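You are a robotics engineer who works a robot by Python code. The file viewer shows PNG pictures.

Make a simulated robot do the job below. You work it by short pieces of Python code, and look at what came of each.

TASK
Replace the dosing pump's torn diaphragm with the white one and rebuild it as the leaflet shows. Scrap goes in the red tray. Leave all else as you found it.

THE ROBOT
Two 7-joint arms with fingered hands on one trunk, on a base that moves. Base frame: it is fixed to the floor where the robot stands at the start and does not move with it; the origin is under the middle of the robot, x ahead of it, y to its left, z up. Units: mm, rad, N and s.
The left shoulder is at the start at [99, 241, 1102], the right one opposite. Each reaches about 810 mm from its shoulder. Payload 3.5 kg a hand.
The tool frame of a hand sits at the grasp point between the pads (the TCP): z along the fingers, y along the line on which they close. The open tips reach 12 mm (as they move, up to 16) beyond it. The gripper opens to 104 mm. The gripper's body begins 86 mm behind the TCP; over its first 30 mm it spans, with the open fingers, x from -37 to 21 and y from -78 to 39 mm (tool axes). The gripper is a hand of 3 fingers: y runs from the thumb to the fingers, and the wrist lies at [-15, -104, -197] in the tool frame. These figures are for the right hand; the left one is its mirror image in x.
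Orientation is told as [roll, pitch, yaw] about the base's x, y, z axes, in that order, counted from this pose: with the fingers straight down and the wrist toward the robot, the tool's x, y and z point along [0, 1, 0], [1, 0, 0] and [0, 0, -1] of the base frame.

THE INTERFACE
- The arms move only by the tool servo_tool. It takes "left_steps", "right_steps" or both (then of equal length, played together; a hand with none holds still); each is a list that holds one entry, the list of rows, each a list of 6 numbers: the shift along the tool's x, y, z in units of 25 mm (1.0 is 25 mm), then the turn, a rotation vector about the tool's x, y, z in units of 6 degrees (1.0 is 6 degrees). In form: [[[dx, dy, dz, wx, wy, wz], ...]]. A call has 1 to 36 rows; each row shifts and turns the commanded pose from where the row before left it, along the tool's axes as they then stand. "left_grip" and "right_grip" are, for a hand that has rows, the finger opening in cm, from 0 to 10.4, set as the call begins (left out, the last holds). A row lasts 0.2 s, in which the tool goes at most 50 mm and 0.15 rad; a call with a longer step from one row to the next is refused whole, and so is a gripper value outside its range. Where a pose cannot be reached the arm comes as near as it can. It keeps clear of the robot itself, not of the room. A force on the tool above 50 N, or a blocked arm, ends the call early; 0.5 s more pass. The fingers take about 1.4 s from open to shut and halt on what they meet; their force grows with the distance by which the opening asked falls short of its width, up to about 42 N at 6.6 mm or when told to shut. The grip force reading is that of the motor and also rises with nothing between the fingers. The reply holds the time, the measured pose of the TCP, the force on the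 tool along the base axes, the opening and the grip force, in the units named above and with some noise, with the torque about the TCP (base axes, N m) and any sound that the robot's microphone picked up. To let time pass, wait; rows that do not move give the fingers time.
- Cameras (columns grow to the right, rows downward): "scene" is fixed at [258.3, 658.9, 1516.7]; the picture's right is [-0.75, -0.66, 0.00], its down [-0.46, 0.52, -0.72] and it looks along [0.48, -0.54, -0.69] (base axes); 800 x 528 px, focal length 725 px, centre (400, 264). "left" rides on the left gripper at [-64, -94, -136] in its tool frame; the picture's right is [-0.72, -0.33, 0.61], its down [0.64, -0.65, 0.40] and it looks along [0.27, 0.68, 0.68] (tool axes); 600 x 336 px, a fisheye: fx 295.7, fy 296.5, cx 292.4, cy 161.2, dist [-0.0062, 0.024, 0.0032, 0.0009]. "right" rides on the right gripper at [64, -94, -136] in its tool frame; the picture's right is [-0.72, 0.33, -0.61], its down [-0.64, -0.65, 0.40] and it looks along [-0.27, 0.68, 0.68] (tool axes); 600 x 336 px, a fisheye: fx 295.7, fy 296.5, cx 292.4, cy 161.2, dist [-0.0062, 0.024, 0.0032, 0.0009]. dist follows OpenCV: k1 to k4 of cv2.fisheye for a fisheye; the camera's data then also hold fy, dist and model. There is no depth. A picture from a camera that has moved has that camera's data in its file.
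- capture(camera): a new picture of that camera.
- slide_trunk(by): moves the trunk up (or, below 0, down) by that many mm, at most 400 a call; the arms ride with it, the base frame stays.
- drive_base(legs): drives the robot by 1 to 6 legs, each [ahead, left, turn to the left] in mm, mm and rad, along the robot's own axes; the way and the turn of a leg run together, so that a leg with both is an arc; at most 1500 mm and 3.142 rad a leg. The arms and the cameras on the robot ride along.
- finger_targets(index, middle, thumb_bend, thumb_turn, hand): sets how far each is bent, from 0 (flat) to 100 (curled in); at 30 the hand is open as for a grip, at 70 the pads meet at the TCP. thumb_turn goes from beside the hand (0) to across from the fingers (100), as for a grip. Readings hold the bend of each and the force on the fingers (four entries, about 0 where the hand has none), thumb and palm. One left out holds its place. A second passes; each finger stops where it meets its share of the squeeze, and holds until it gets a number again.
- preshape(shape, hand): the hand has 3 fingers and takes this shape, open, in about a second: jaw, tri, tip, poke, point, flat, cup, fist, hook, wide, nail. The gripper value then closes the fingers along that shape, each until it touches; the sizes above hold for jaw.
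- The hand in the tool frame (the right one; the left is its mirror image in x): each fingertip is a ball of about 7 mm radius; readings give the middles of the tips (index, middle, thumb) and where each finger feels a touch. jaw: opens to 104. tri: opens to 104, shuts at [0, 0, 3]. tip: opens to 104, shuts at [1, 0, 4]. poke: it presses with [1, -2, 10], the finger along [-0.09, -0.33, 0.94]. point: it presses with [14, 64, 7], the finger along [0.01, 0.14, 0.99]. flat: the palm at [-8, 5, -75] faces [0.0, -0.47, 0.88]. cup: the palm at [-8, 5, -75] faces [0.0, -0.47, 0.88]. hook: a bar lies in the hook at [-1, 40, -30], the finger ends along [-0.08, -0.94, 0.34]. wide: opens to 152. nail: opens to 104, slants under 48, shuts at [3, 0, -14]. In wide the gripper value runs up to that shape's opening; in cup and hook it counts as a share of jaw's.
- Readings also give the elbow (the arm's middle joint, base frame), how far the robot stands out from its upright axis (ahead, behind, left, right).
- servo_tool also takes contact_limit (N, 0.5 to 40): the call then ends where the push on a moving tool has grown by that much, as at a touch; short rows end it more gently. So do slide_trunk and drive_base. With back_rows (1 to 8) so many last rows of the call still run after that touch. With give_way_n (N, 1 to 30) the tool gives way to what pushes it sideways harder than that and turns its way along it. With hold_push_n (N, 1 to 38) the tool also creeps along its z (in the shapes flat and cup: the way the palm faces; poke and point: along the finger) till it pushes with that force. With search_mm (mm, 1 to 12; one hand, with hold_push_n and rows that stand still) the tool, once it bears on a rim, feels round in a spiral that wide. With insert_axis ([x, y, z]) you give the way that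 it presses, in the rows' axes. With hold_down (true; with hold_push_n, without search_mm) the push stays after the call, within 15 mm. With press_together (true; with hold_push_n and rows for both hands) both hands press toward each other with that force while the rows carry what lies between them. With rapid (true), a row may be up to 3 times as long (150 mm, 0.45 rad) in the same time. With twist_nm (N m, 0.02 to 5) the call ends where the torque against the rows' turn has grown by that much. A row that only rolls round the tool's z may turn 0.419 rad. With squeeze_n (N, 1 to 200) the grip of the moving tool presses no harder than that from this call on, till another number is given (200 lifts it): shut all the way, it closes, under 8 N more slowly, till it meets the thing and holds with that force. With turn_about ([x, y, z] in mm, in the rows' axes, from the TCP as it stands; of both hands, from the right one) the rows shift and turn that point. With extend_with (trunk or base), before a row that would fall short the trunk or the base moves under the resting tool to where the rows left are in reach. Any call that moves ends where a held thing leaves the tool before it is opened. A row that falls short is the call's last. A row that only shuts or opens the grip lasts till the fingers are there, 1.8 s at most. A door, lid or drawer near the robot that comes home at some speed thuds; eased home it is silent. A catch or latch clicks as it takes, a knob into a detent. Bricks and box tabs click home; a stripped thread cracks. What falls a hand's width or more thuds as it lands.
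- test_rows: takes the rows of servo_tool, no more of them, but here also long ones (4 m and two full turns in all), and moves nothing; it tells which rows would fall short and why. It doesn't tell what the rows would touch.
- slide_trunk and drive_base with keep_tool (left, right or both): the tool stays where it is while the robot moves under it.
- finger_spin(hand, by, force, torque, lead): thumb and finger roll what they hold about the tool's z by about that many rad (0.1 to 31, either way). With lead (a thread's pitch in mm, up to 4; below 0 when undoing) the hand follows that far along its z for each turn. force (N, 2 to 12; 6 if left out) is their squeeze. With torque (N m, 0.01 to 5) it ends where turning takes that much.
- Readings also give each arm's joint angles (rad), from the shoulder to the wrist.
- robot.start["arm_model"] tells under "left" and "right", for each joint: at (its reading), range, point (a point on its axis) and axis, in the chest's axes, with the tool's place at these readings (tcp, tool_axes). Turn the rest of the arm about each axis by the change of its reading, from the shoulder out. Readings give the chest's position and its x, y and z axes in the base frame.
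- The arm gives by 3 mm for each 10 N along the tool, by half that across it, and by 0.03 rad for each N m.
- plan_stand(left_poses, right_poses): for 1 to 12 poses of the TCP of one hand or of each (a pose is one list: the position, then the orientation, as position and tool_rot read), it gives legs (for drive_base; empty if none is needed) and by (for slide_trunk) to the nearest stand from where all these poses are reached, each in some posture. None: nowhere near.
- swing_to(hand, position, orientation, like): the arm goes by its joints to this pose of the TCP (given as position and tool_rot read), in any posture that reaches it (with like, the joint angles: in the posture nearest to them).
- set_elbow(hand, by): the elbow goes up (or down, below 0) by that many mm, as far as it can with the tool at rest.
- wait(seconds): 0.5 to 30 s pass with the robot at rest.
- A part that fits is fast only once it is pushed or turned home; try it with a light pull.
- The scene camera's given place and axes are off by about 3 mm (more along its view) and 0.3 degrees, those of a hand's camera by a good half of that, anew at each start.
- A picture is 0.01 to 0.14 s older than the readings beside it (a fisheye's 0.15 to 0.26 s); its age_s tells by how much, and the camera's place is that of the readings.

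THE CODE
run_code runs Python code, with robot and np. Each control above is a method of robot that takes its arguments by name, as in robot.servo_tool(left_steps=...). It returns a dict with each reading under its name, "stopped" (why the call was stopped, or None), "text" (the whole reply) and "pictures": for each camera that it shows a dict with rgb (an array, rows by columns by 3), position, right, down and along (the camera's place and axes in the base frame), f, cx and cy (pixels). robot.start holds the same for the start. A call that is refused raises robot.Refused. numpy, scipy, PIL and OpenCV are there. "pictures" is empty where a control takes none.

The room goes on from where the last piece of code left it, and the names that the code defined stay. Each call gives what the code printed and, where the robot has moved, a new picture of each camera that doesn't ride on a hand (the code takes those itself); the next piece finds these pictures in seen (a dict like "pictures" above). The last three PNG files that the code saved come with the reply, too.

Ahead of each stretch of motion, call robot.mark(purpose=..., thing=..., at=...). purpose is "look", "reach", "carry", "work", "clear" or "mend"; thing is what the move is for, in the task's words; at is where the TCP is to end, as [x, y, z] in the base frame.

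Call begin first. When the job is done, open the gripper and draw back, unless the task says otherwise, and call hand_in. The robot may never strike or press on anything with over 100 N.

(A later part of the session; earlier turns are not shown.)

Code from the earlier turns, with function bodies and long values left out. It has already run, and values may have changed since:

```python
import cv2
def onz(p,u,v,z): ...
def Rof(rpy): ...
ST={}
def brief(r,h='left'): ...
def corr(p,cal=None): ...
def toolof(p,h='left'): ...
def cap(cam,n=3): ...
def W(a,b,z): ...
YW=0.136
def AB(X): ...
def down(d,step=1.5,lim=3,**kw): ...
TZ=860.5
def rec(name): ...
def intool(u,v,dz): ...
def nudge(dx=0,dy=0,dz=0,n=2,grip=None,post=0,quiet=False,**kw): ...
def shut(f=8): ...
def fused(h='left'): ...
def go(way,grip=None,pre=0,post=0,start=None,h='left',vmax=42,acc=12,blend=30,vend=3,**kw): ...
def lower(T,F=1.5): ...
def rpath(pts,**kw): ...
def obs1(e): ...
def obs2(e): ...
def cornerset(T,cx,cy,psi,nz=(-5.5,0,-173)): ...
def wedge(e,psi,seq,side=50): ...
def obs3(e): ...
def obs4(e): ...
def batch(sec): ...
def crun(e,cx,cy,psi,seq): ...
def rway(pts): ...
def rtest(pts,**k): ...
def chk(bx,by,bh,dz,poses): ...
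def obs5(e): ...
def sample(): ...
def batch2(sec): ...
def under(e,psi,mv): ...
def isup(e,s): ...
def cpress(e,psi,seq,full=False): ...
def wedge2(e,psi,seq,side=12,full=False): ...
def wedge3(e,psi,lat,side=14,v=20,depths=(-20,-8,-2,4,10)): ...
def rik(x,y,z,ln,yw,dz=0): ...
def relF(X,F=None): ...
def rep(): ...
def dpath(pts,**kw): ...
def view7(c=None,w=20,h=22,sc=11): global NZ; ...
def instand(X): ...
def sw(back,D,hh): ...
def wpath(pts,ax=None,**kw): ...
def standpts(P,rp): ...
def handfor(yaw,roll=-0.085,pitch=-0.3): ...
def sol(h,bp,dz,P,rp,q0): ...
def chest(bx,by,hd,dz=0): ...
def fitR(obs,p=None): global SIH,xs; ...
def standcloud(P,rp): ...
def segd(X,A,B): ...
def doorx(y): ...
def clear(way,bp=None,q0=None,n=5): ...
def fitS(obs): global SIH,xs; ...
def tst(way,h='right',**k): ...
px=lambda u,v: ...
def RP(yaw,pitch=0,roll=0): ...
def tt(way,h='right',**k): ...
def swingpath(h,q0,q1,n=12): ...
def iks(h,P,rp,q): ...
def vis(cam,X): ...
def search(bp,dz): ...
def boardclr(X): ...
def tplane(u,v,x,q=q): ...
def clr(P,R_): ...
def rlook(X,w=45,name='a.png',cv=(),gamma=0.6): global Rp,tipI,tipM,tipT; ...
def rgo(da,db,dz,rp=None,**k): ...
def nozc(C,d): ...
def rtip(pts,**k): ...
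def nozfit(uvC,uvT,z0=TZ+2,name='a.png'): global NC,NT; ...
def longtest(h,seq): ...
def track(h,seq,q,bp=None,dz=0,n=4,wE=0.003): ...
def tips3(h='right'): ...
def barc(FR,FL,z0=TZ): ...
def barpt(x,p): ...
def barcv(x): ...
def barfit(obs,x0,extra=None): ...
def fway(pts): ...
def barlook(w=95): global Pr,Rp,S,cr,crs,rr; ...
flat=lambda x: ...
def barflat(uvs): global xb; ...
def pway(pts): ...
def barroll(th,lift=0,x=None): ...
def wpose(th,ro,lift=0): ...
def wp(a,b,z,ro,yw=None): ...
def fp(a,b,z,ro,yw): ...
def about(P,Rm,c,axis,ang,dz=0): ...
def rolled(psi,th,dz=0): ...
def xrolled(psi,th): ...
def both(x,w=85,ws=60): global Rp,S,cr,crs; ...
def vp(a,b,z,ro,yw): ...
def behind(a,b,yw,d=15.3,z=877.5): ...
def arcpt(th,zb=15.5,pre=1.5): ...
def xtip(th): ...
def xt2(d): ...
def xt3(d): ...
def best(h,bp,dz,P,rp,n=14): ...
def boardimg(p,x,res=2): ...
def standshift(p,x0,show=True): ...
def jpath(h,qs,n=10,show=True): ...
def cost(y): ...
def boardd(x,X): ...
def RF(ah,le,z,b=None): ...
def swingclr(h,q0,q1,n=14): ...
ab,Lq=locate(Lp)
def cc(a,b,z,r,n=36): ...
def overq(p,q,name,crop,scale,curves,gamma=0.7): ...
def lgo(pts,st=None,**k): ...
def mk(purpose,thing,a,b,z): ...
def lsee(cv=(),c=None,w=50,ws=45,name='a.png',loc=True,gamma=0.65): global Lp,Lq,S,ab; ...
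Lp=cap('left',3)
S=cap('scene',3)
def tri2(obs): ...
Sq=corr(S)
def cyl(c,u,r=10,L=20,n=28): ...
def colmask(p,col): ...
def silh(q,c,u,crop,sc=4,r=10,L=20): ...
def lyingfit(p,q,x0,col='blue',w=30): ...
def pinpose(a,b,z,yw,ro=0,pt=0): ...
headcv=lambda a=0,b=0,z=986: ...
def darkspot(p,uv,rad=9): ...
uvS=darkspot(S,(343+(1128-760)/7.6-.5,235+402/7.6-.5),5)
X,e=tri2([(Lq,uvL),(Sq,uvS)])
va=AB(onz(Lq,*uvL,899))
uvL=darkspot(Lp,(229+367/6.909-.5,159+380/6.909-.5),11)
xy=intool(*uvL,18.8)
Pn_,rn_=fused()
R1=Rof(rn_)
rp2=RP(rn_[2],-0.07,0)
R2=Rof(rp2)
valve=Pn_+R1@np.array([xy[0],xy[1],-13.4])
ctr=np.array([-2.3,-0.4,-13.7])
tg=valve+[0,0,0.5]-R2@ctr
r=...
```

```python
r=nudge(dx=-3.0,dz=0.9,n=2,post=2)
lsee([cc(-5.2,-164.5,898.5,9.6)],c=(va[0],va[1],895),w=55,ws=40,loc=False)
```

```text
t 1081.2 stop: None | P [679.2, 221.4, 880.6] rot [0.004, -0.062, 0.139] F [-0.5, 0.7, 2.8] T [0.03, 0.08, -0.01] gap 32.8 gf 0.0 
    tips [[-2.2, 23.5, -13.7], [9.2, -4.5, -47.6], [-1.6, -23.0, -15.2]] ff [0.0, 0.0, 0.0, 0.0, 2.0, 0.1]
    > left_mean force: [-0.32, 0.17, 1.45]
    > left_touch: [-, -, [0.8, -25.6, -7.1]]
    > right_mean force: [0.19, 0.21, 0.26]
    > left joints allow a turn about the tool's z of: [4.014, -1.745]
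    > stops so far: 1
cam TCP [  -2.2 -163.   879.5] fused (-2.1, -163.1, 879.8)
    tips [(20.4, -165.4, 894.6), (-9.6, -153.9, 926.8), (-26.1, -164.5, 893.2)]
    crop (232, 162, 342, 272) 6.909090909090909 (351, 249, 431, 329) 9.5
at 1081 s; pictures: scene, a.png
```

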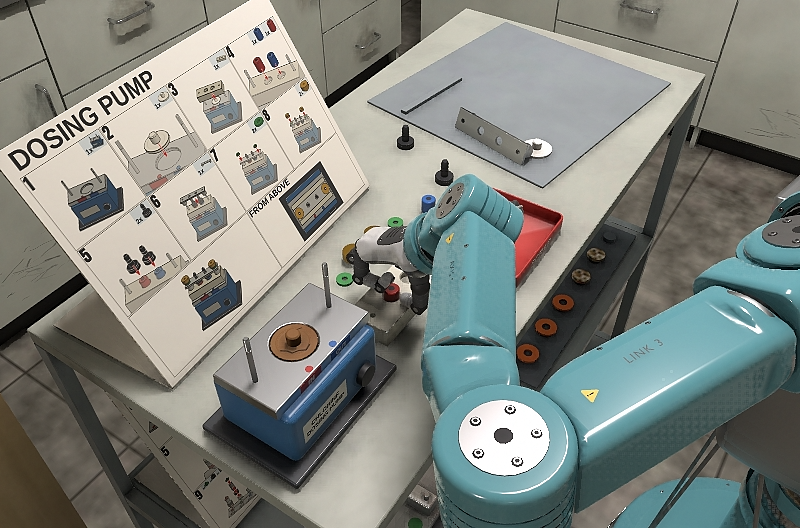

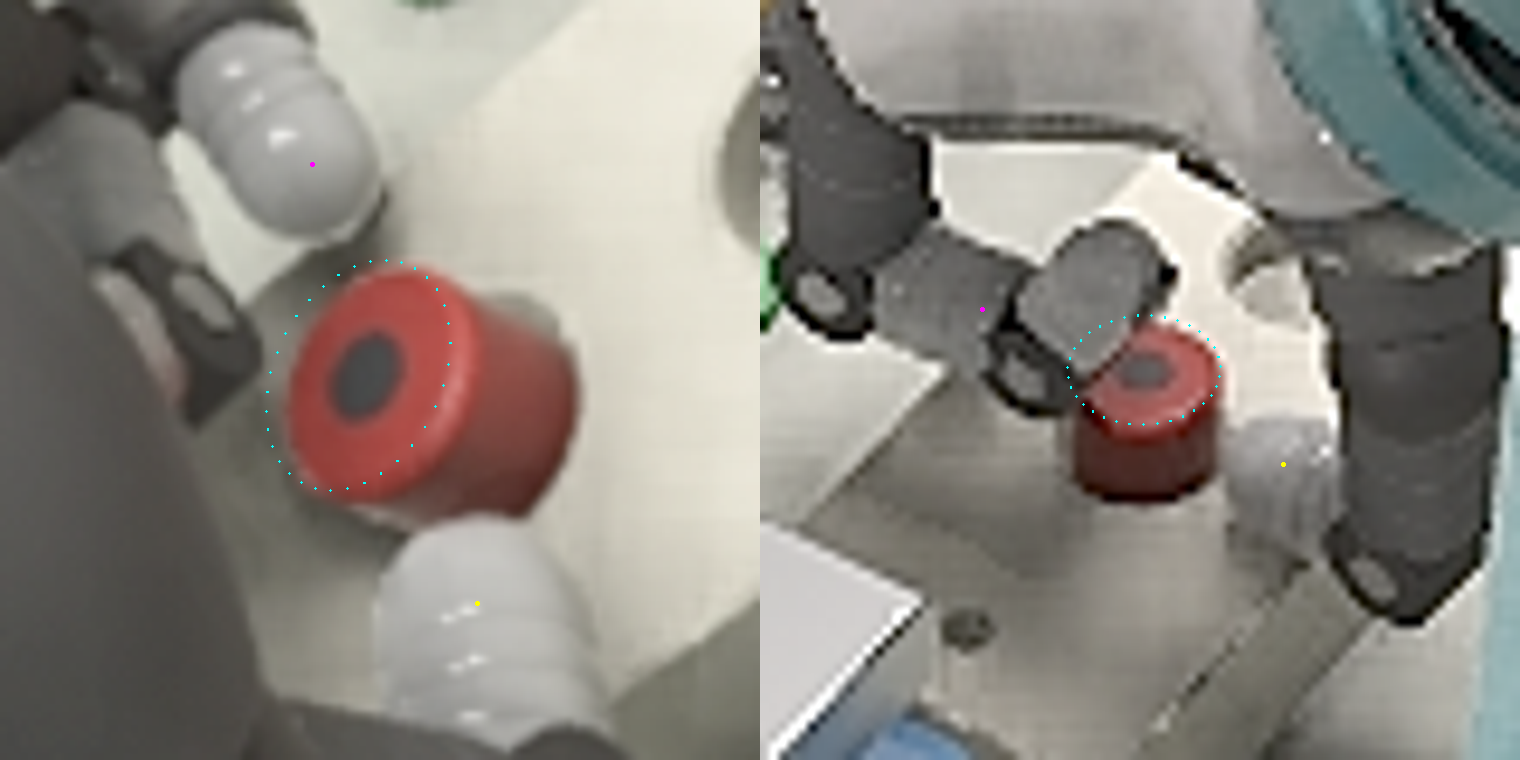

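```python
def offs(uv,h,verbose=True):
    "uv: pixel of a point on the part's upright axis, h: its height over the middle of the two tips; gives the axis' offset from the tips' middle (left, ahead)"
    P,rp=toolof(Lp);Rm=Rof(rp);t=np.array(ST['left_fingertips']);m=P+Rm@((t[0]+t[2])/2);X=onz(corr(Lp),uv[0],uv[1],m[2]+h);d=X-m
    yw=rp[2];o=np.array([-d[0]*np.sin(yw)+d[1]*np.cos(yw),d[0]*np.cos(yw)+d[1]*np.sin(yw)])
    if verbose: print('h',h,'left %.2f ahead %.2f'%tuple(o))
    return o
uvL=darkspot(Lp,(284.3,215.8),7);print(uvL)
for h in (3.5,4.5,5.5): offs(uvL,h)
overq(Lp,Lq,'a.png',(255,185,315,245),12,[onz(Lq,*uvL,899)[None]])
```

```text
[284.35 216.12]
h 3.5 left 0.33 ahead -2.36
h 4.5 left -0.26 ahead -3.24
h 5.5 left -0.85 ahead -4.12
at 1081 s; pictures: a.png
```

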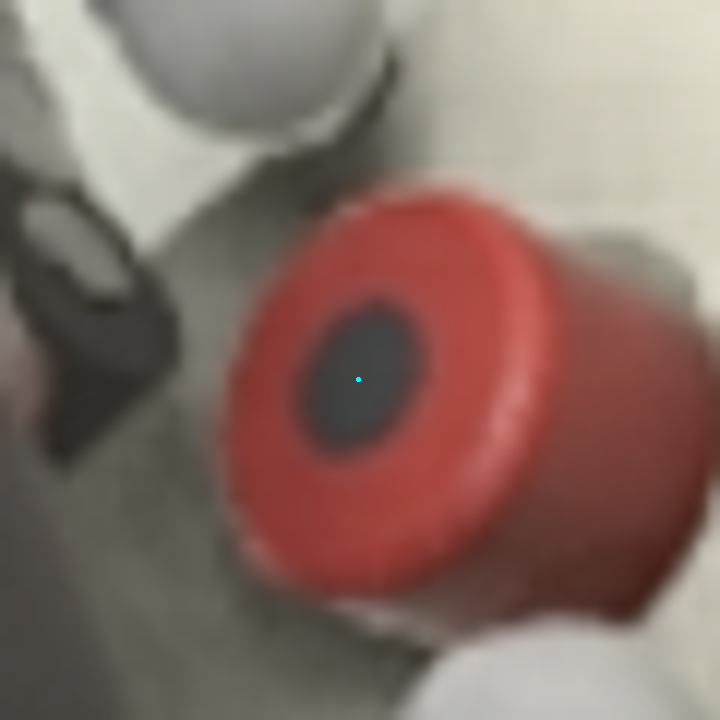

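```python
r=nudge(dx=-0.7,dy=-3.0,dz=0.5,n=2,quiet=True)
shut(6);r=nudge(n=1,post=1)
lsee([],c=(va[0],va[1],895),w=55,ws=40,loc=False,name='b.png');uv0=darkspot(Lp,(279,212),7);print(uv0);offs(uv0,4.5)
```

```text
t 1083.8 stop: None | P [674.9, 221.2, 879.5] rot [0.004, -0.062, 0.139] F [-0.7, 0.8, 0.8] T [-0.01, 0.01, 0.0] gap 14.8 gf 6.0 
    tips [[-2.8, 14.5, -12.9], [8.5, -3.6, -52.4], [-3.7, -16.1, -15.3]] ff [6.4, 0.1, 0.0, 0.0, 6.5, 0.1]
    > left_mean force: [-0.04, 0.19, 1.42]
    > left_touch: [[-1.9, 8.8, -12.9], -, [-2.3, -10.7, -15.1]]
    > right_mean force: [0.08, 0.23, 0.12]
    > left joints allow a turn about the tool's z of: [4.014, -1.745]
    > stops so far: 1
t 1084.3 stop: None | P [675.0, 221.2, 879.6] rot [0.004, -0.062, 0.139] F [-0.8, 0.6, 0.6] T [0.01, 0.0, 0.0] gap 14.2 gf 6.0 
    tips [[-2.3, 13.8, -13.1], [9.6, -2.9, -56.5], [-3.7, -16.1, -15.3]] ff [6.7, 0.0, 0.1, 0.0, 6.8, 0.0]
    > left_mean force: [-0.12, 0.22, 0.64]
    > left_touch: [[-2.1, 9.2, -11.8], -, [-2.5, -10.1, -12.8]]
    > right_mean force: [-0.17, 0.47, 0.01]
    > left joints allow a turn about the tool's z of: [4.014, -1.745]
    > stops so far: 1
cam TCP [  -4.9 -163.6  879.9] fused (-5.5, -163.2, 879.5)
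    tips [(8.0, -166.0, 893.9), (-11.4, -154.1, 936.1), (-22.0, -167.3, 894.1)]
    crop (230, 160, 340, 270) 6.909090909090909 (351, 249, 431, 329) 9.5
[282.11 212.93]
h 4.5 left 1.71 ahead 1.28
at 1084 s; pictures: scene, b.png
```

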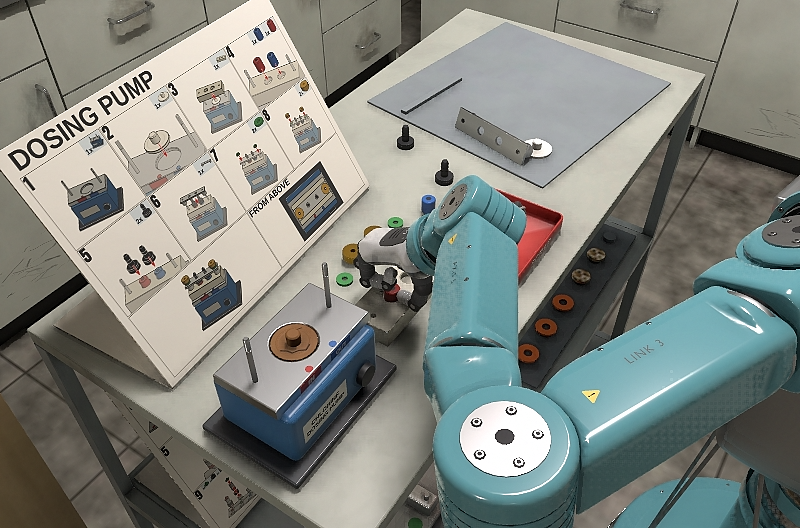

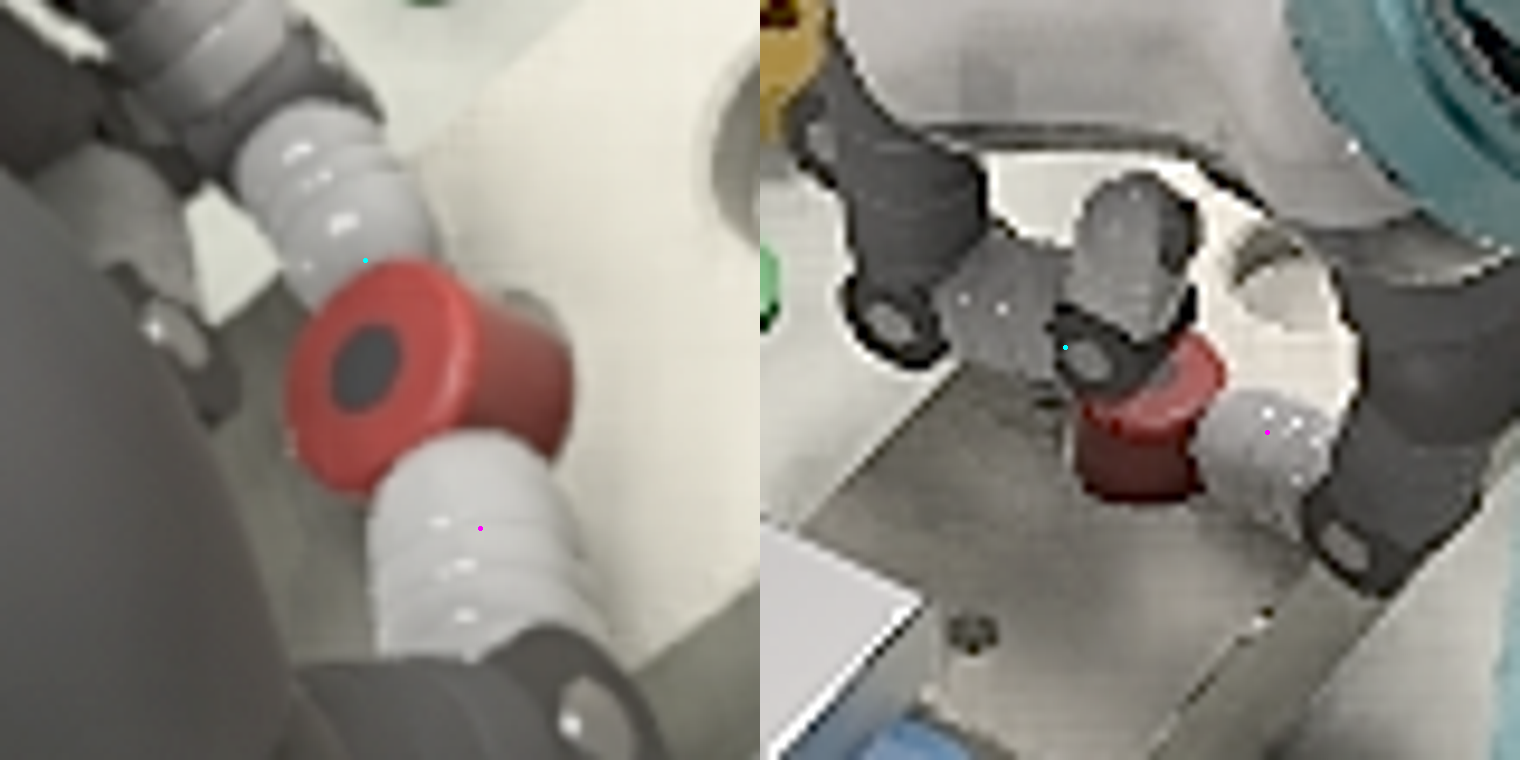

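```python
mk('carry','red valve',58,-392,878)
Pn_,rn_=fused()
r=go([(Pn_+[0,0,5],rn_)],start=(Pn_,rn_),vmax=2.5,acc=2,vend=1,post=2)
p1=cap('left',3);print(darkspot(p1,uv0,7)-uv0)
r=brief(robot.wait(seconds=1.0))
p2=cap('left',3);print(darkspot(p2,uv0,7)-uv0)
```

```text
t 1085.4 stop: None | P [676.4, 221.3, 885.5] rot [0.005, -0.063, 0.14] F [-0.1, -0.5, 0.4] T [-0.01, -0.01, -0.02] gap 14.2 gf 5.5 
    tips [[-2.3, 13.8, -13.1], [9.5, -3.7, -59.3], [-3.7, -16.1, -15.3]] ff [6.4, 0.1, 0.0, 0.0, 6.5, 0.0]
    > left_mean force: [-0.42, 0.36, 0.01]
    > left_touch: [[-1.9, 8.6, -11.6], -, [-1.5, -10.8, -15.0]]
    > right_mean force: [-0.13, 0.26, 0.14]
    > left joints allow a turn about the tool's z of: [4.014, -1.745]
    > stops so far: 1
    rows 3 camP [675.7 220.7 885.2] [0.0034, -0.0642, 0.139] q [1.328, 1.468, -1.199, 2.34, 0.813, -1.248, 1.225] elbow [377.3, 430.8, 1087.3]
[ 0.38 -0.01]
t 1086.4 stop: None | P [676.4, 221.2, 885.3] rot [0.003, -0.062, 0.14] F [0.5, -0.2, -0.2] T [0.0, 0.0, 0.01] gap 14.2 gf 6.1 
    tips [[-2.3, 13.8, -13.1], [9.5, -3.7, -59.3], [-3.7, -16.1, -15.3]] ff [6.4, 0.0, 0.0, 0.0, 6.4, 0.1]
    > left_mean force: [0.06, 0.1, -0.18]
    > left_touch: [[-1.9, 9.1, -12.4], -, [-1.9, -11.2, -13.7]]
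    > right_mean force: [0.2, 0.13, -0.03]
    > stops so far: 1
[0.38 0.01]
at 1086 s; pictures: scene
```

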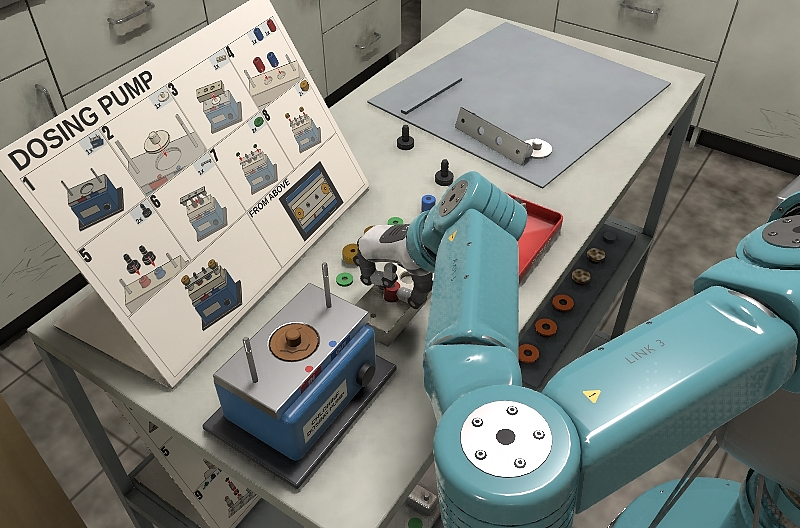

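```python
mk('carry','red valve',82,-386,862)
rpN=RP(YW,-0.065,0);Pn_,rn_=fused()
r=go([(Pn_+[0,0,16],rpN),(W(30,-260,900),rpN),(W(82,-386,892),rpN),(W(82,-386,867),rpN)],start=(Pn_,rn_),vmax=24,acc=5,blend=[8,50,15],vend=1.5)
if not r['stopped']:
    r=down(7,step=0.9,lim=1.2);r=nudge(n=1,post=1)
    lsee([cc(81,-388,TZ,9.6),cc(81,-388,TZ+20.5,9.6)],c=(81,-388,875),w=75,ws=45,loc=False)
```

```text
t 1090.3 stop: None | P [794.8, 12.5, 867.2] rot [0.001, -0.074, 0.148] F [0.0, 0.0, -0.4] T [-0.02, 0.0, -0.02] gap 14.1 gf 5.6 
    tips [[-2.3, 13.8, -13.1], [9.5, -3.7, -59.3], [-3.7, -16.1, -15.3]] ff [6.1, 0.1, 0.1, 0.0, 6.0, 0.0]
    > left_touch: [[-1.8, 8.9, -12.2], -, [-1.7, -10.3, -14.7]]
    > left joints allow a turn about the tool's z of: [2.443, -1.92]
    > stops so far: 1
    rows 17 camP [794.8  10.9 865.7] [0.0013, -0.0724, 0.1464] q [1.47, 0.597, -1.304, 1.782, 0.623, -1.548, 1.34] elbow [558.0, 259.6, 1024.6]
t 1092.2 stop: stopped in row 7 (left hand): the force on the tool changed by as much as was asked; the commanded pose now lies on the row's line, as far along as the tool got | P [796.0, 10.9, 862.8] rot [0.001, -0.074, 0.148] F [-0.1, 0.0, 0.8] T [-0.02, -0.04, 0.01] gap 14.1 gf 6.1 
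    tips [[-2.3, 13.8, -13.1], [9.5, -3.7, -59.3], [-3.7, -16.1, -15.3]] ff [6.7, 0.0, 0.1, 0.0, 6.7, 0.0]
    > left_touch: [[-1.8, 9.3, -12.2], -, [-1.6, -9.7, -12.6]]
    > left joints allow a turn about the tool's z of: [2.443, -1.92]
    > stops so far: 1
    > stopped in row 7 (left hand): the force on the tool changed by as much as was asked; the commanded pose now lies on the row's line, as far along as the tool got
    camP [795.1  12.4 863.1] [0.0012, -0.0713, 0.1491]
t 1092.6 stop: None | P [796.0, 10.8, 862.8] rot [0.001, -0.074, 0.148] F [-0.3, 0.3, 1.0] T [-0.01, 0.01, 0.01] gap 14.1 gf 6.0 
    tips [[-2.3, 13.8, -13.1], [9.5, -3.7, -59.3], [-3.7, -16.1, -15.3]] ff [6.6, 0.0, 0.0, 0.1, 6.7, 0.0]
    > left_mean force: [0.19, 0.48, 0.75]
    > left_touch: [[-2.0, 8.4, -11.8], -, [-1.1, -9.8, -12.9]]
    > right_mean force: [0.08, 0.45, 0.23]
    > left joints allow a turn about the tool's z of: [2.443, -1.92]
    > stops so far: 1
cam TCP [  83.3 -385.4  863.1] fused (83.3, -386.9, 862.7)
    tips [(96.1, -387.7, 877.1), (75.3, -376.0, 922.0), (66.2, -389.2, 877.2)]
    crop (217, 142, 367, 292) 5.066666666666666 (383, 137, 473, 227) 8.444444444444445
at 1093 s; pictures: scene, a.png
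```

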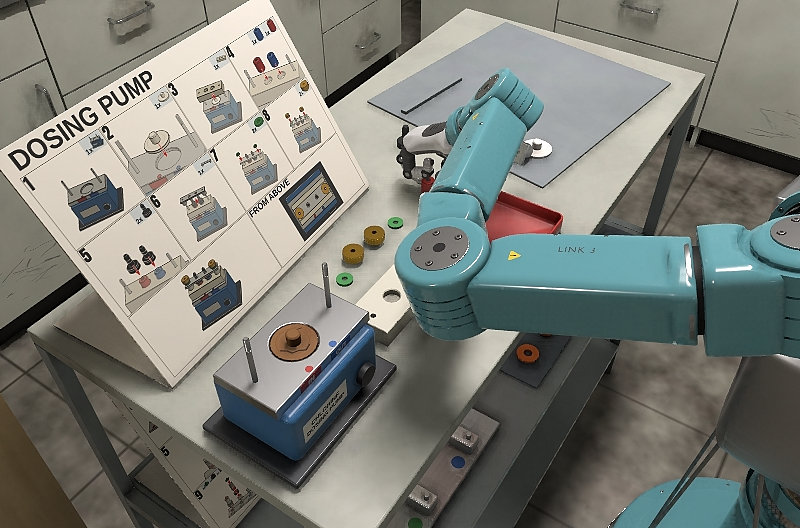

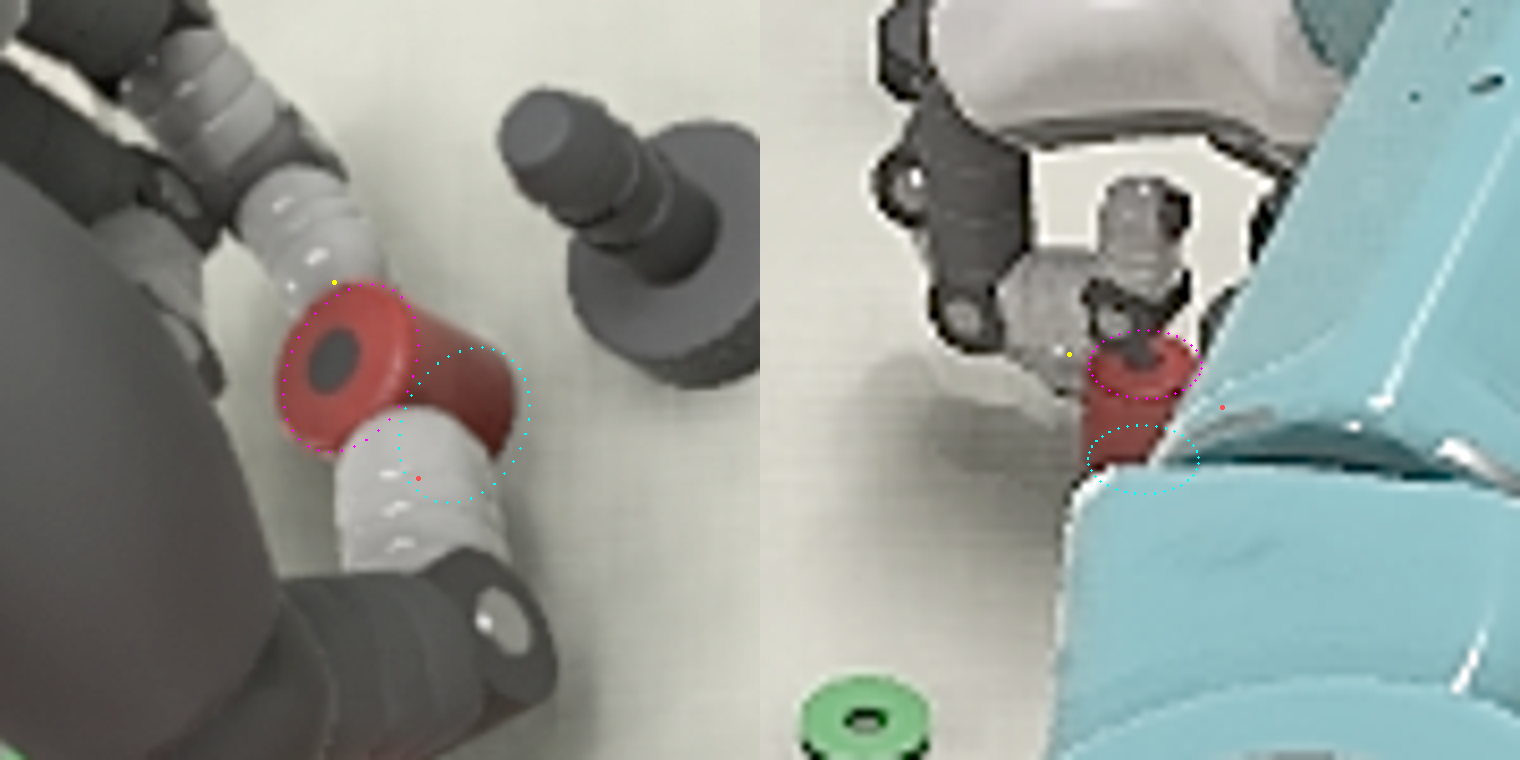

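```python
rec('red');mk('reach','torn diaphragm',0,2.3,955)
Pn_,rn_=fused();rpN=RP(YW,-0.05,0)
r=go([(Pn_+[0,0,60],rn_),(W(14,-125,1045),rpN),(W(1,2.3,1040),rpN),(W(1,2.3,984),rpN)],start=(Pn_,rn_),grip=3.0,pre=3,vmax=40,acc=8,blend=[30,60,25],vend=2,post=2)
cvD=[cc(0,0,960,25),cc(0,0,973,7.5),cc(0,0,960,7.5)]
lsee(cvD,c=(0,0,968),w=70,ws=45)
```

```text
t 1098.6 stop: None | P [658.9, 387.2, 985.9] rot [-0.002, -0.045, 0.144] F [-0.9, -0.9, 0.0] T [0.05, -0.02, -0.01] gap 29.3 gf 0.1 
    tips [[-2.3, 22.7, -13.8], [8.8, -2.5, -47.2], [-1.2, -23.4, -14.7]] ff [0.0, 0.0, 0.0, 0.0, 0.1, 0.0]
    > left_mean force: [0.28, -0.05, 0.09]
    > right_mean force: [-0.6, 0.06, -0.08]
    > left joints allow a turn about the tool's z of: [1.92, -1.222]
    > stops so far: 1
    rows 20 camP [658.2 383.4 983.8] [-0.0002, -0.0448, 0.1426] q [1.494, 1.834, -1.075, 2.014, 1.41, -1.105, 0.506] elbow [277.0, 443.6, 1130.3]
    red None    blue (array([374.88, 258.36]), 115)
    shift [-0.15  2.    0.63] res [-0.03  0.01] TCP a,b,z [  1.3    3.56 984.46] yaw -0.0015
    tips [(23.4, 1.2, 999.3), (-3.3, 12.4, 1031.5), (-22.7, 2.4, 998.1)]
    crop (251, 159, 391, 299) 5.428571428571429 (247, 290, 337, 380) 8.444444444444445
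at 1099 s; pictures: scene, a.png
```

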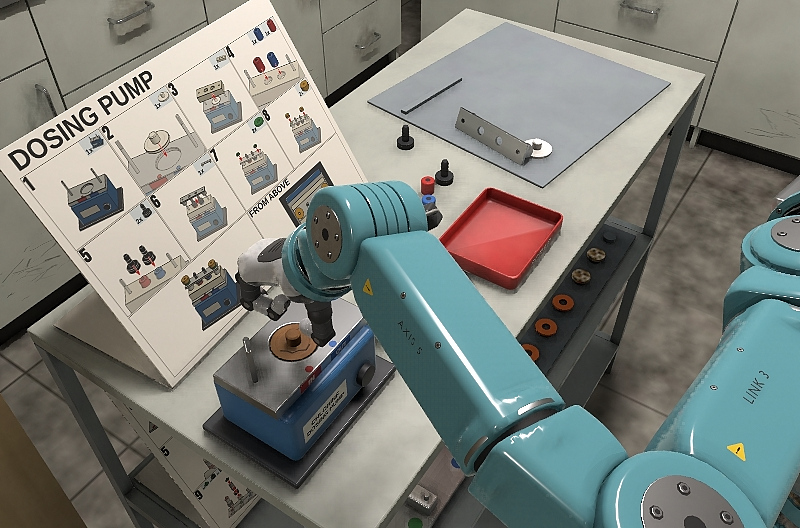

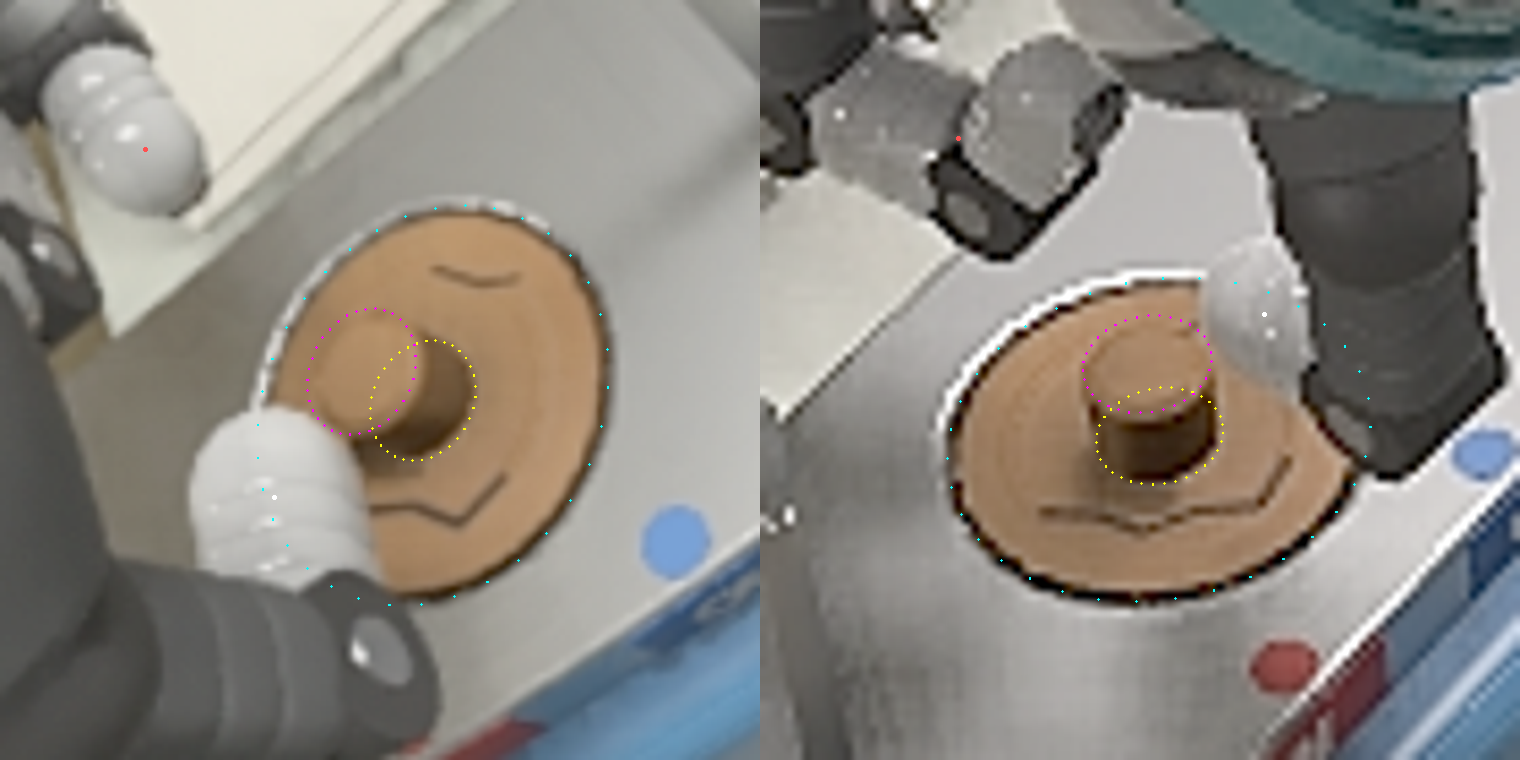

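```python
def lto(a,b,z,st,rp=None,**k):
    P,r0=fused('left');return go([(W(a,b,z),r0 if rp is None else rp)],start=(W(*st),r0),**dict(dict(vmax=9,acc=4,vend=2),**k))
r=lto(1.3,2.2,957,ab,grip=2.6)
r=down(5,step=1.0,lim=1.5)
r=nudge(n=1,post=1,quiet=True)
lsee(cvD,c=(0,0,968),w=60,ws=45)
```

```text
t 1099.9 stop: None | P [658.6, 384.0, 956.8] rot [-0.002, -0.045, 0.144] F [0.0, 0.1, -0.6] T [-0.02, 0.03, 0.0] gap 25.7 gf 0.0 
    tips [[-1.5, 20.0, -13.6], [9.4, -2.5, -47.8], [-2.3, -20.8, -13.6]] ff [0.0, 0.0, 0.0, 0.0, 0.0, 0.0]
    > left joints allow a turn about the tool's z of: [2.094, -1.222]
    > stops so far: 1
    rows 5 camP [657.1 383.4 956.4] [-0.002, -0.046, 0.1423] q [1.457, 1.848, -1.143, 2.039, 1.361, -1.009, 0.545] elbow [272.8, 441.3, 1129.6]
t 1101.5 stop: stopped in row 5 (left hand): the force on the tool changed by as much as was asked; the commanded pose now lies on the row's line, as far along as the tool got | P [658.0, 385.4, 953.8] rot [-0.002, -0.045, 0.144] F [0.4, -0.2, 0.5] T [0.0, -0.01, 0.02] gap 25.9 gf 0.0 
    tips [[-1.5, 20.0, -13.6], [9.4, -2.5, -47.8], [-1.7, -20.6, -15.0]] ff [0.0, 0.0, 0.0, 0.0, 0.1, 0.0]
    > left joints allow a turn about the tool's z of: [2.094, -1.222]
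    > stops so far: 1
    > stopped in row 5 (left hand): the force on the tool changed by as much as was asked; the commanded pose now lies on the row's line, as far along as the tool got
    camP [657.4 384.2 952.2] [0.0002, -0.0446, 0.1424]
    red None    blue (array([346.75, 249.71]), 152)
    shift [ 1.32 -0.01  0.59] res [-0.01 -0.02] TCP a,b,z [  1.8    2.19 952.85] yaw -0.0018
    tips [(21.2, 0.7, 967.3), (-2.8, 11.6, 1000.5), (-19.5, 0.5, 966.9)]
    crop (228, 155, 348, 275) 6.333333333333333 (247, 290, 337, 380) 8.444444444444445
at 1102 s; pictures: scene, a.png
```

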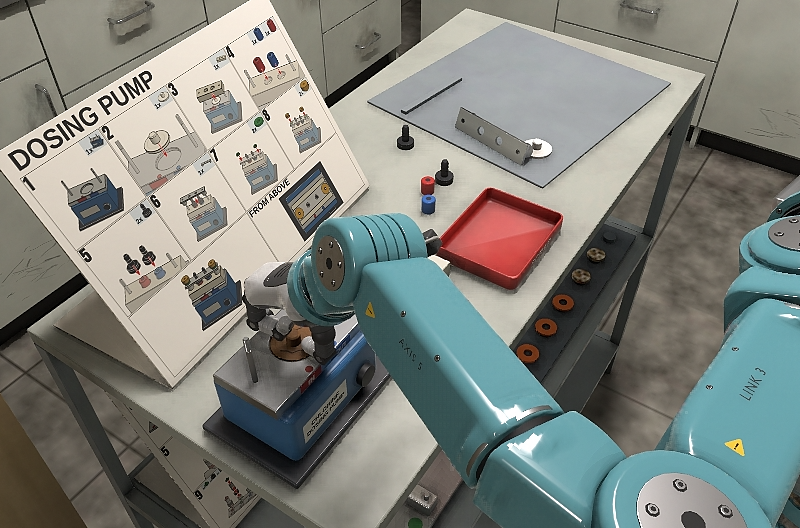

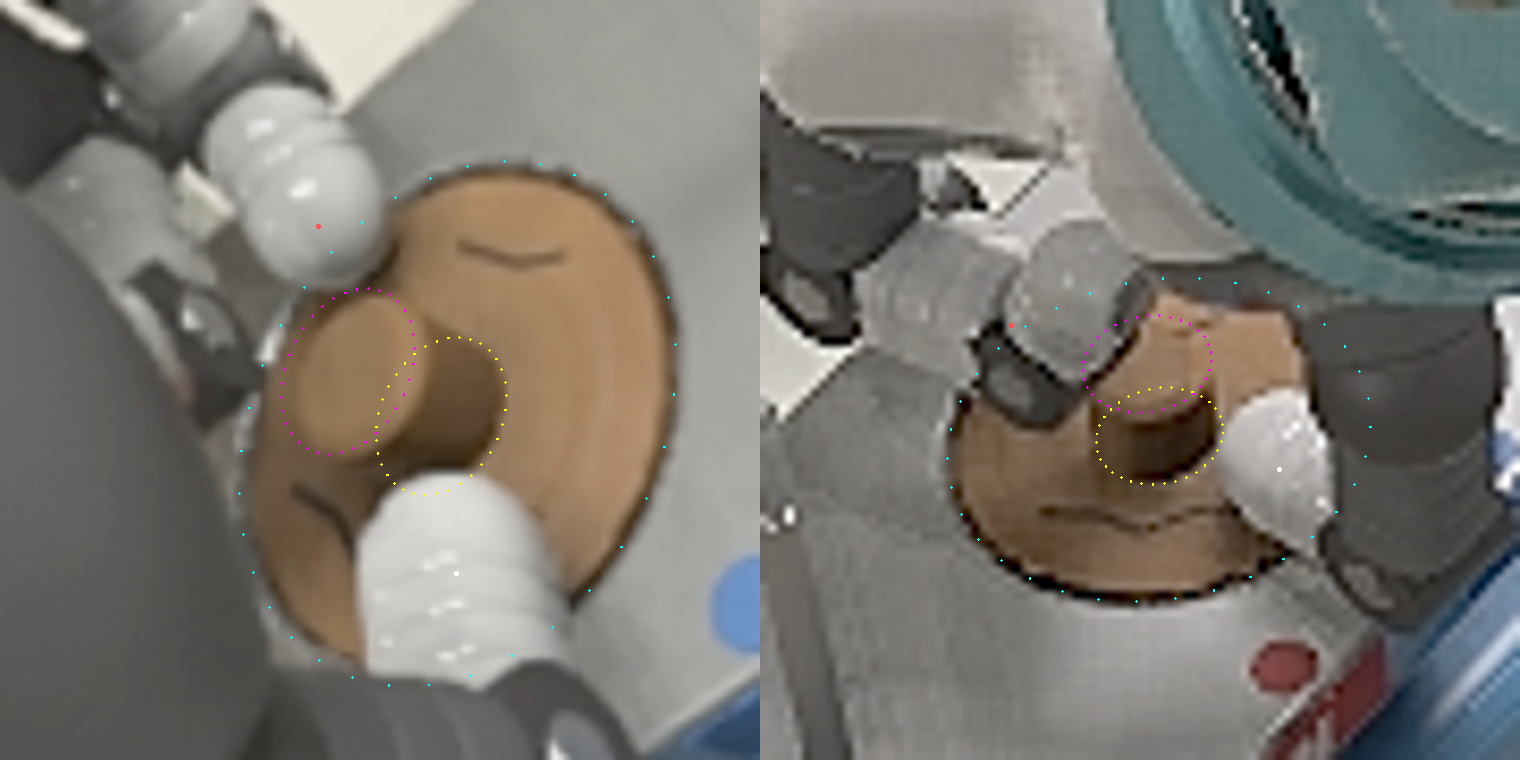

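```python
r=nudge(dx=-0.3,dy=-0.6,dz=0.3,n=1,grip=0,squeeze_n=6,post=6)
if r['left_finger_force']<4: r=nudge(n=1,post=3)
rec('diaSeat');p0=cap('left',3)
mk('carry','torn diaphragm',-52,-345,862)
Pn_,rn_=fused()
r=go([(Pn_+[0,0,14],rn_)],start=(Pn_,rn_),vmax=5,acc=2.5,vend=1,post=2)
lsee([cc(0,0,960,25.2),cc(0,0,974,24.3),cc(0,0,986,7.5)],c=(0,0,975),w=65,ws=45)
```

```text
t 1104.4 stop: None | P [658.3, 386.1, 955.1] rot [-0.002, -0.045, 0.144] F [1.6, 0.6, -0.4] T [0.01, 0.02, 0.01] gap 9.7 gf 6.2 
    tips [[-3.5, 10.9, -13.5], [9.8, -2.9, -57.7], [-2.6, -14.1, -15.6]] ff [5.9, 0.0, 0.0, 0.0, 4.7, 0.0]
    > left_mean force: [1.13, 0.22, -0.04]
    > left_touch: [[-1.6, 6.3, -11.5], -, [-1.6, -8.0, -14.5]]
    > right_mean force: [-0.05, 0.07, -0.01]
    > left joints allow a turn about the tool's z of: [2.094, -1.222]
    > stops so far: 1
t 1105.9 stop: None | P [658.4, 384.0, 969.4] rot [-0.002, -0.045, 0.144] F [0.9, 0.0, 0.1] T [0.03, 0.01, -0.01] gap 9.6 gf 6.2 
    tips [[-3.5, 10.9, -13.5], [9.8, -2.9, -57.7], [-2.6, -14.1, -15.6]] ff [5.6, 0.0, 0.0, 0.0, 5.6, 0.0]
    > left_mean force: [-0.11, 0.22, 0.21]
    > left_touch: [[-1.5, 6.0, -12.4], -, [-1.2, -7.8, -14.0]]
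    > right_mean force: [0.02, -0.1, -0.21]
    > left joints allow a turn about the tool's z of: [2.094, -1.222]
    > stops so far: 1
    rows 5 camP [658.5 382.6 969. ] [-0.0016, -0.0466, 0.142] q [1.464, 1.845, -1.108, 2.033, 1.382, -1.045, 0.532] elbow [269.3, 440.7, 1132.7]
    red (array([306.34, 290.9 ]), 105)    blue (array([358.65, 255.24]), 136)
    shift [-0.36  0.35 -0.52] res [-0.15 -0.31  0.16  0.29] TCP a,b,z [  1.06   1.11 968.51] yaw -0.0021
    tips [(11.3, -2.4, 982.5), (-4.5, 11.0, 1026.0), (-13.8, -1.4, 983.4)]
    crop (230, 155, 360, 285) 5.846153846153846 (247, 286, 337, 376) 8.444444444444445
at 1106 s; pictures: scene, a.png
```

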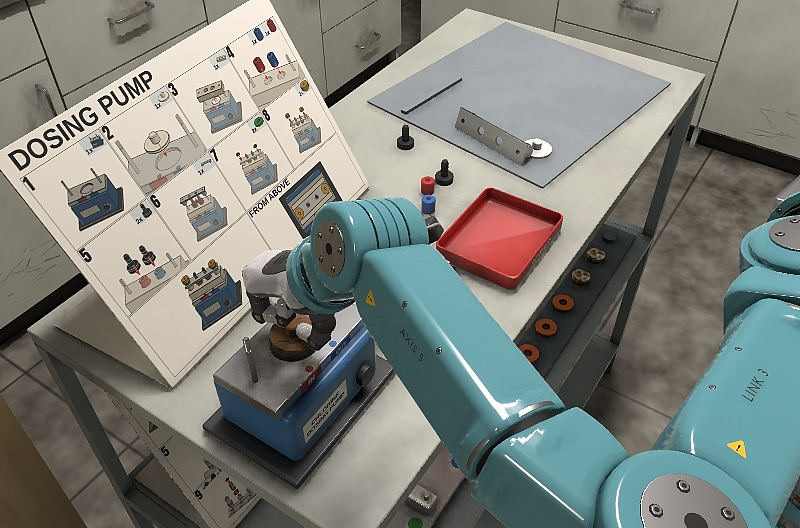

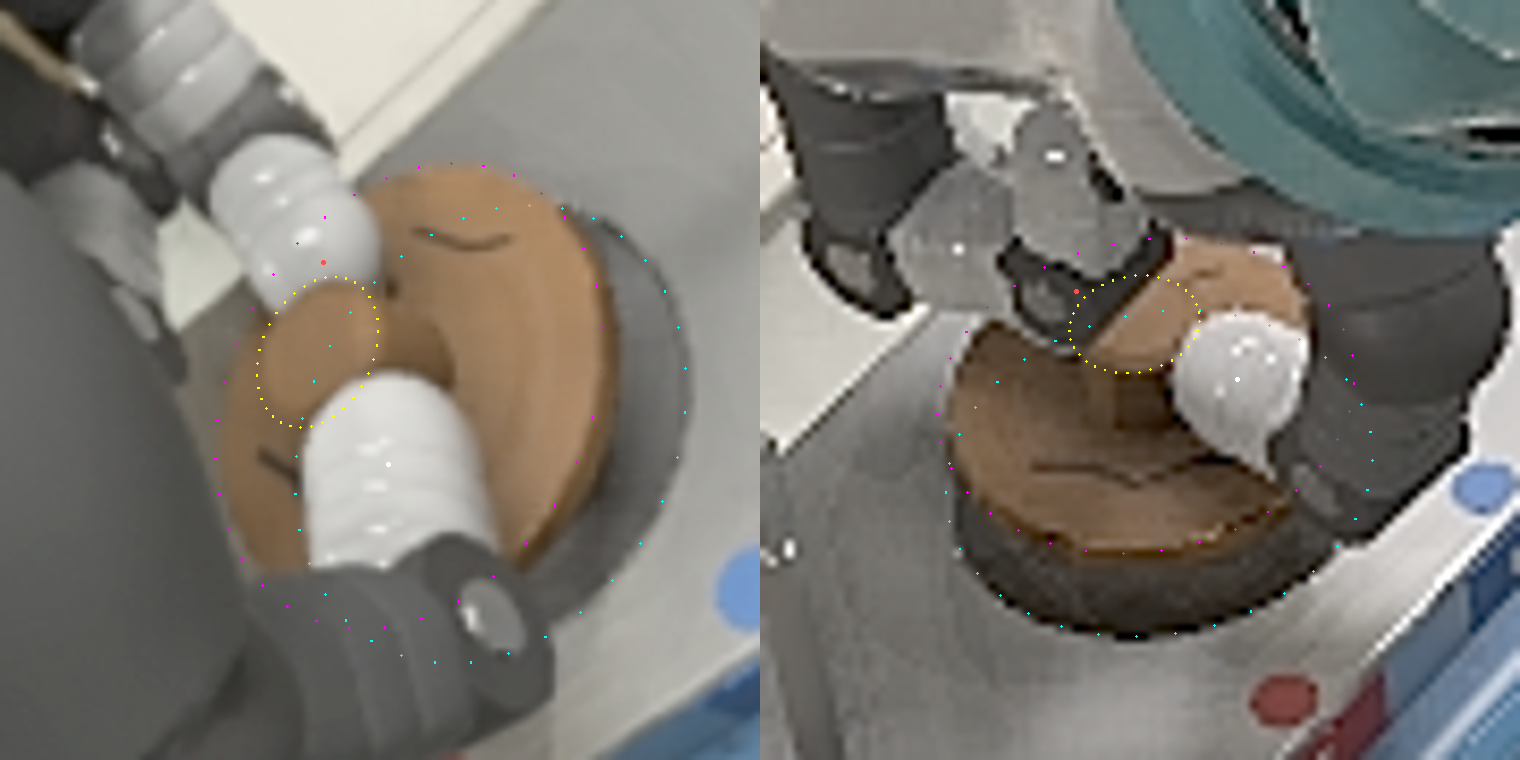

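```python
Pn_,rn_=fused();rpT_=RP(YW-0.9,-0.05,0)
wayT=[(W(1,1,1038),rn_),(W(-8,-130,1035),RP(YW-0.25,-0.05,0)),(W(-54,-344,935),rpT_),(W(-54,-344,892),rpT_)]
iks('left',W(-54,-344,860),rpT_,ST['left_joint angles'])
r=go(wayT,start=(Pn_,rn_),vmax=34,acc=5,blend=[18,60,30],vend=2,post=2)
traycv=np.vstack([np.linspace(W(i,j,882),W(k,l,882),40) for i,j,k,l in ((0,-275,0,-417),(0,-417,-112,-417),(-112,-417,-112,-275),(-112,-275,0,-275))])
lsee([traycv],c=(-54,-344,885),w=150,ws=70,loc=False)
```

```text
err 0.0 [ 1.35  1.09 -1.27  2.29  0.99 -1.03  0.59] margin 0.23 elbow (-187.9, 24.2, 1040.4)
t 1110.8 stop: None | P [652.7, 34.2, 892.1] rot [0.002, -0.052, -0.752] F [-0.4, -0.4, -0.2] T [0.0, -0.02, 0.01] gap 9.2 gf 2.8 
    tips [[-3.8, 11.2, -12.5], [9.0, -2.5, -54.7], [-1.5, -14.7, -15.3]] ff [3.1, 0.1, 0.0, 0.0, 2.9, 0.0]
    > left_mean force: [-0.36, 0.04, 0.27]
    > left_touch: [[-1.8, 6.4, -11.9], -, [-2.7, -9.4, -14.2]]
    > right_mean force: [0.15, -0.15, -0.13]
    > left joints allow a turn about the tool's z of: [3.665, -2.094]
    > stops so far: 1
    rows 22 camP [651.7  35.5 890.9] [0.0, -0.0508, -0.7537] q [1.311, 1.075, -1.089, 2.307, 1.084, -1.148, 0.555] elbow [465.6, 376.8, 1035.4]
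cam TCP [ -55.2 -341.8  890.9] fused (-55.2, -343.3, 891.3)
    tips [(-51.6, -352.4, 904.0), (-51.5, -332.1, 945.4), (-66.0, -330.6, 905.4)]
    crop (155, 72, 455, 372) 2.533333333333333 (427, 157, 567, 297) 5.428571428571429
at 1111 s; pictures: scene, a.png
```

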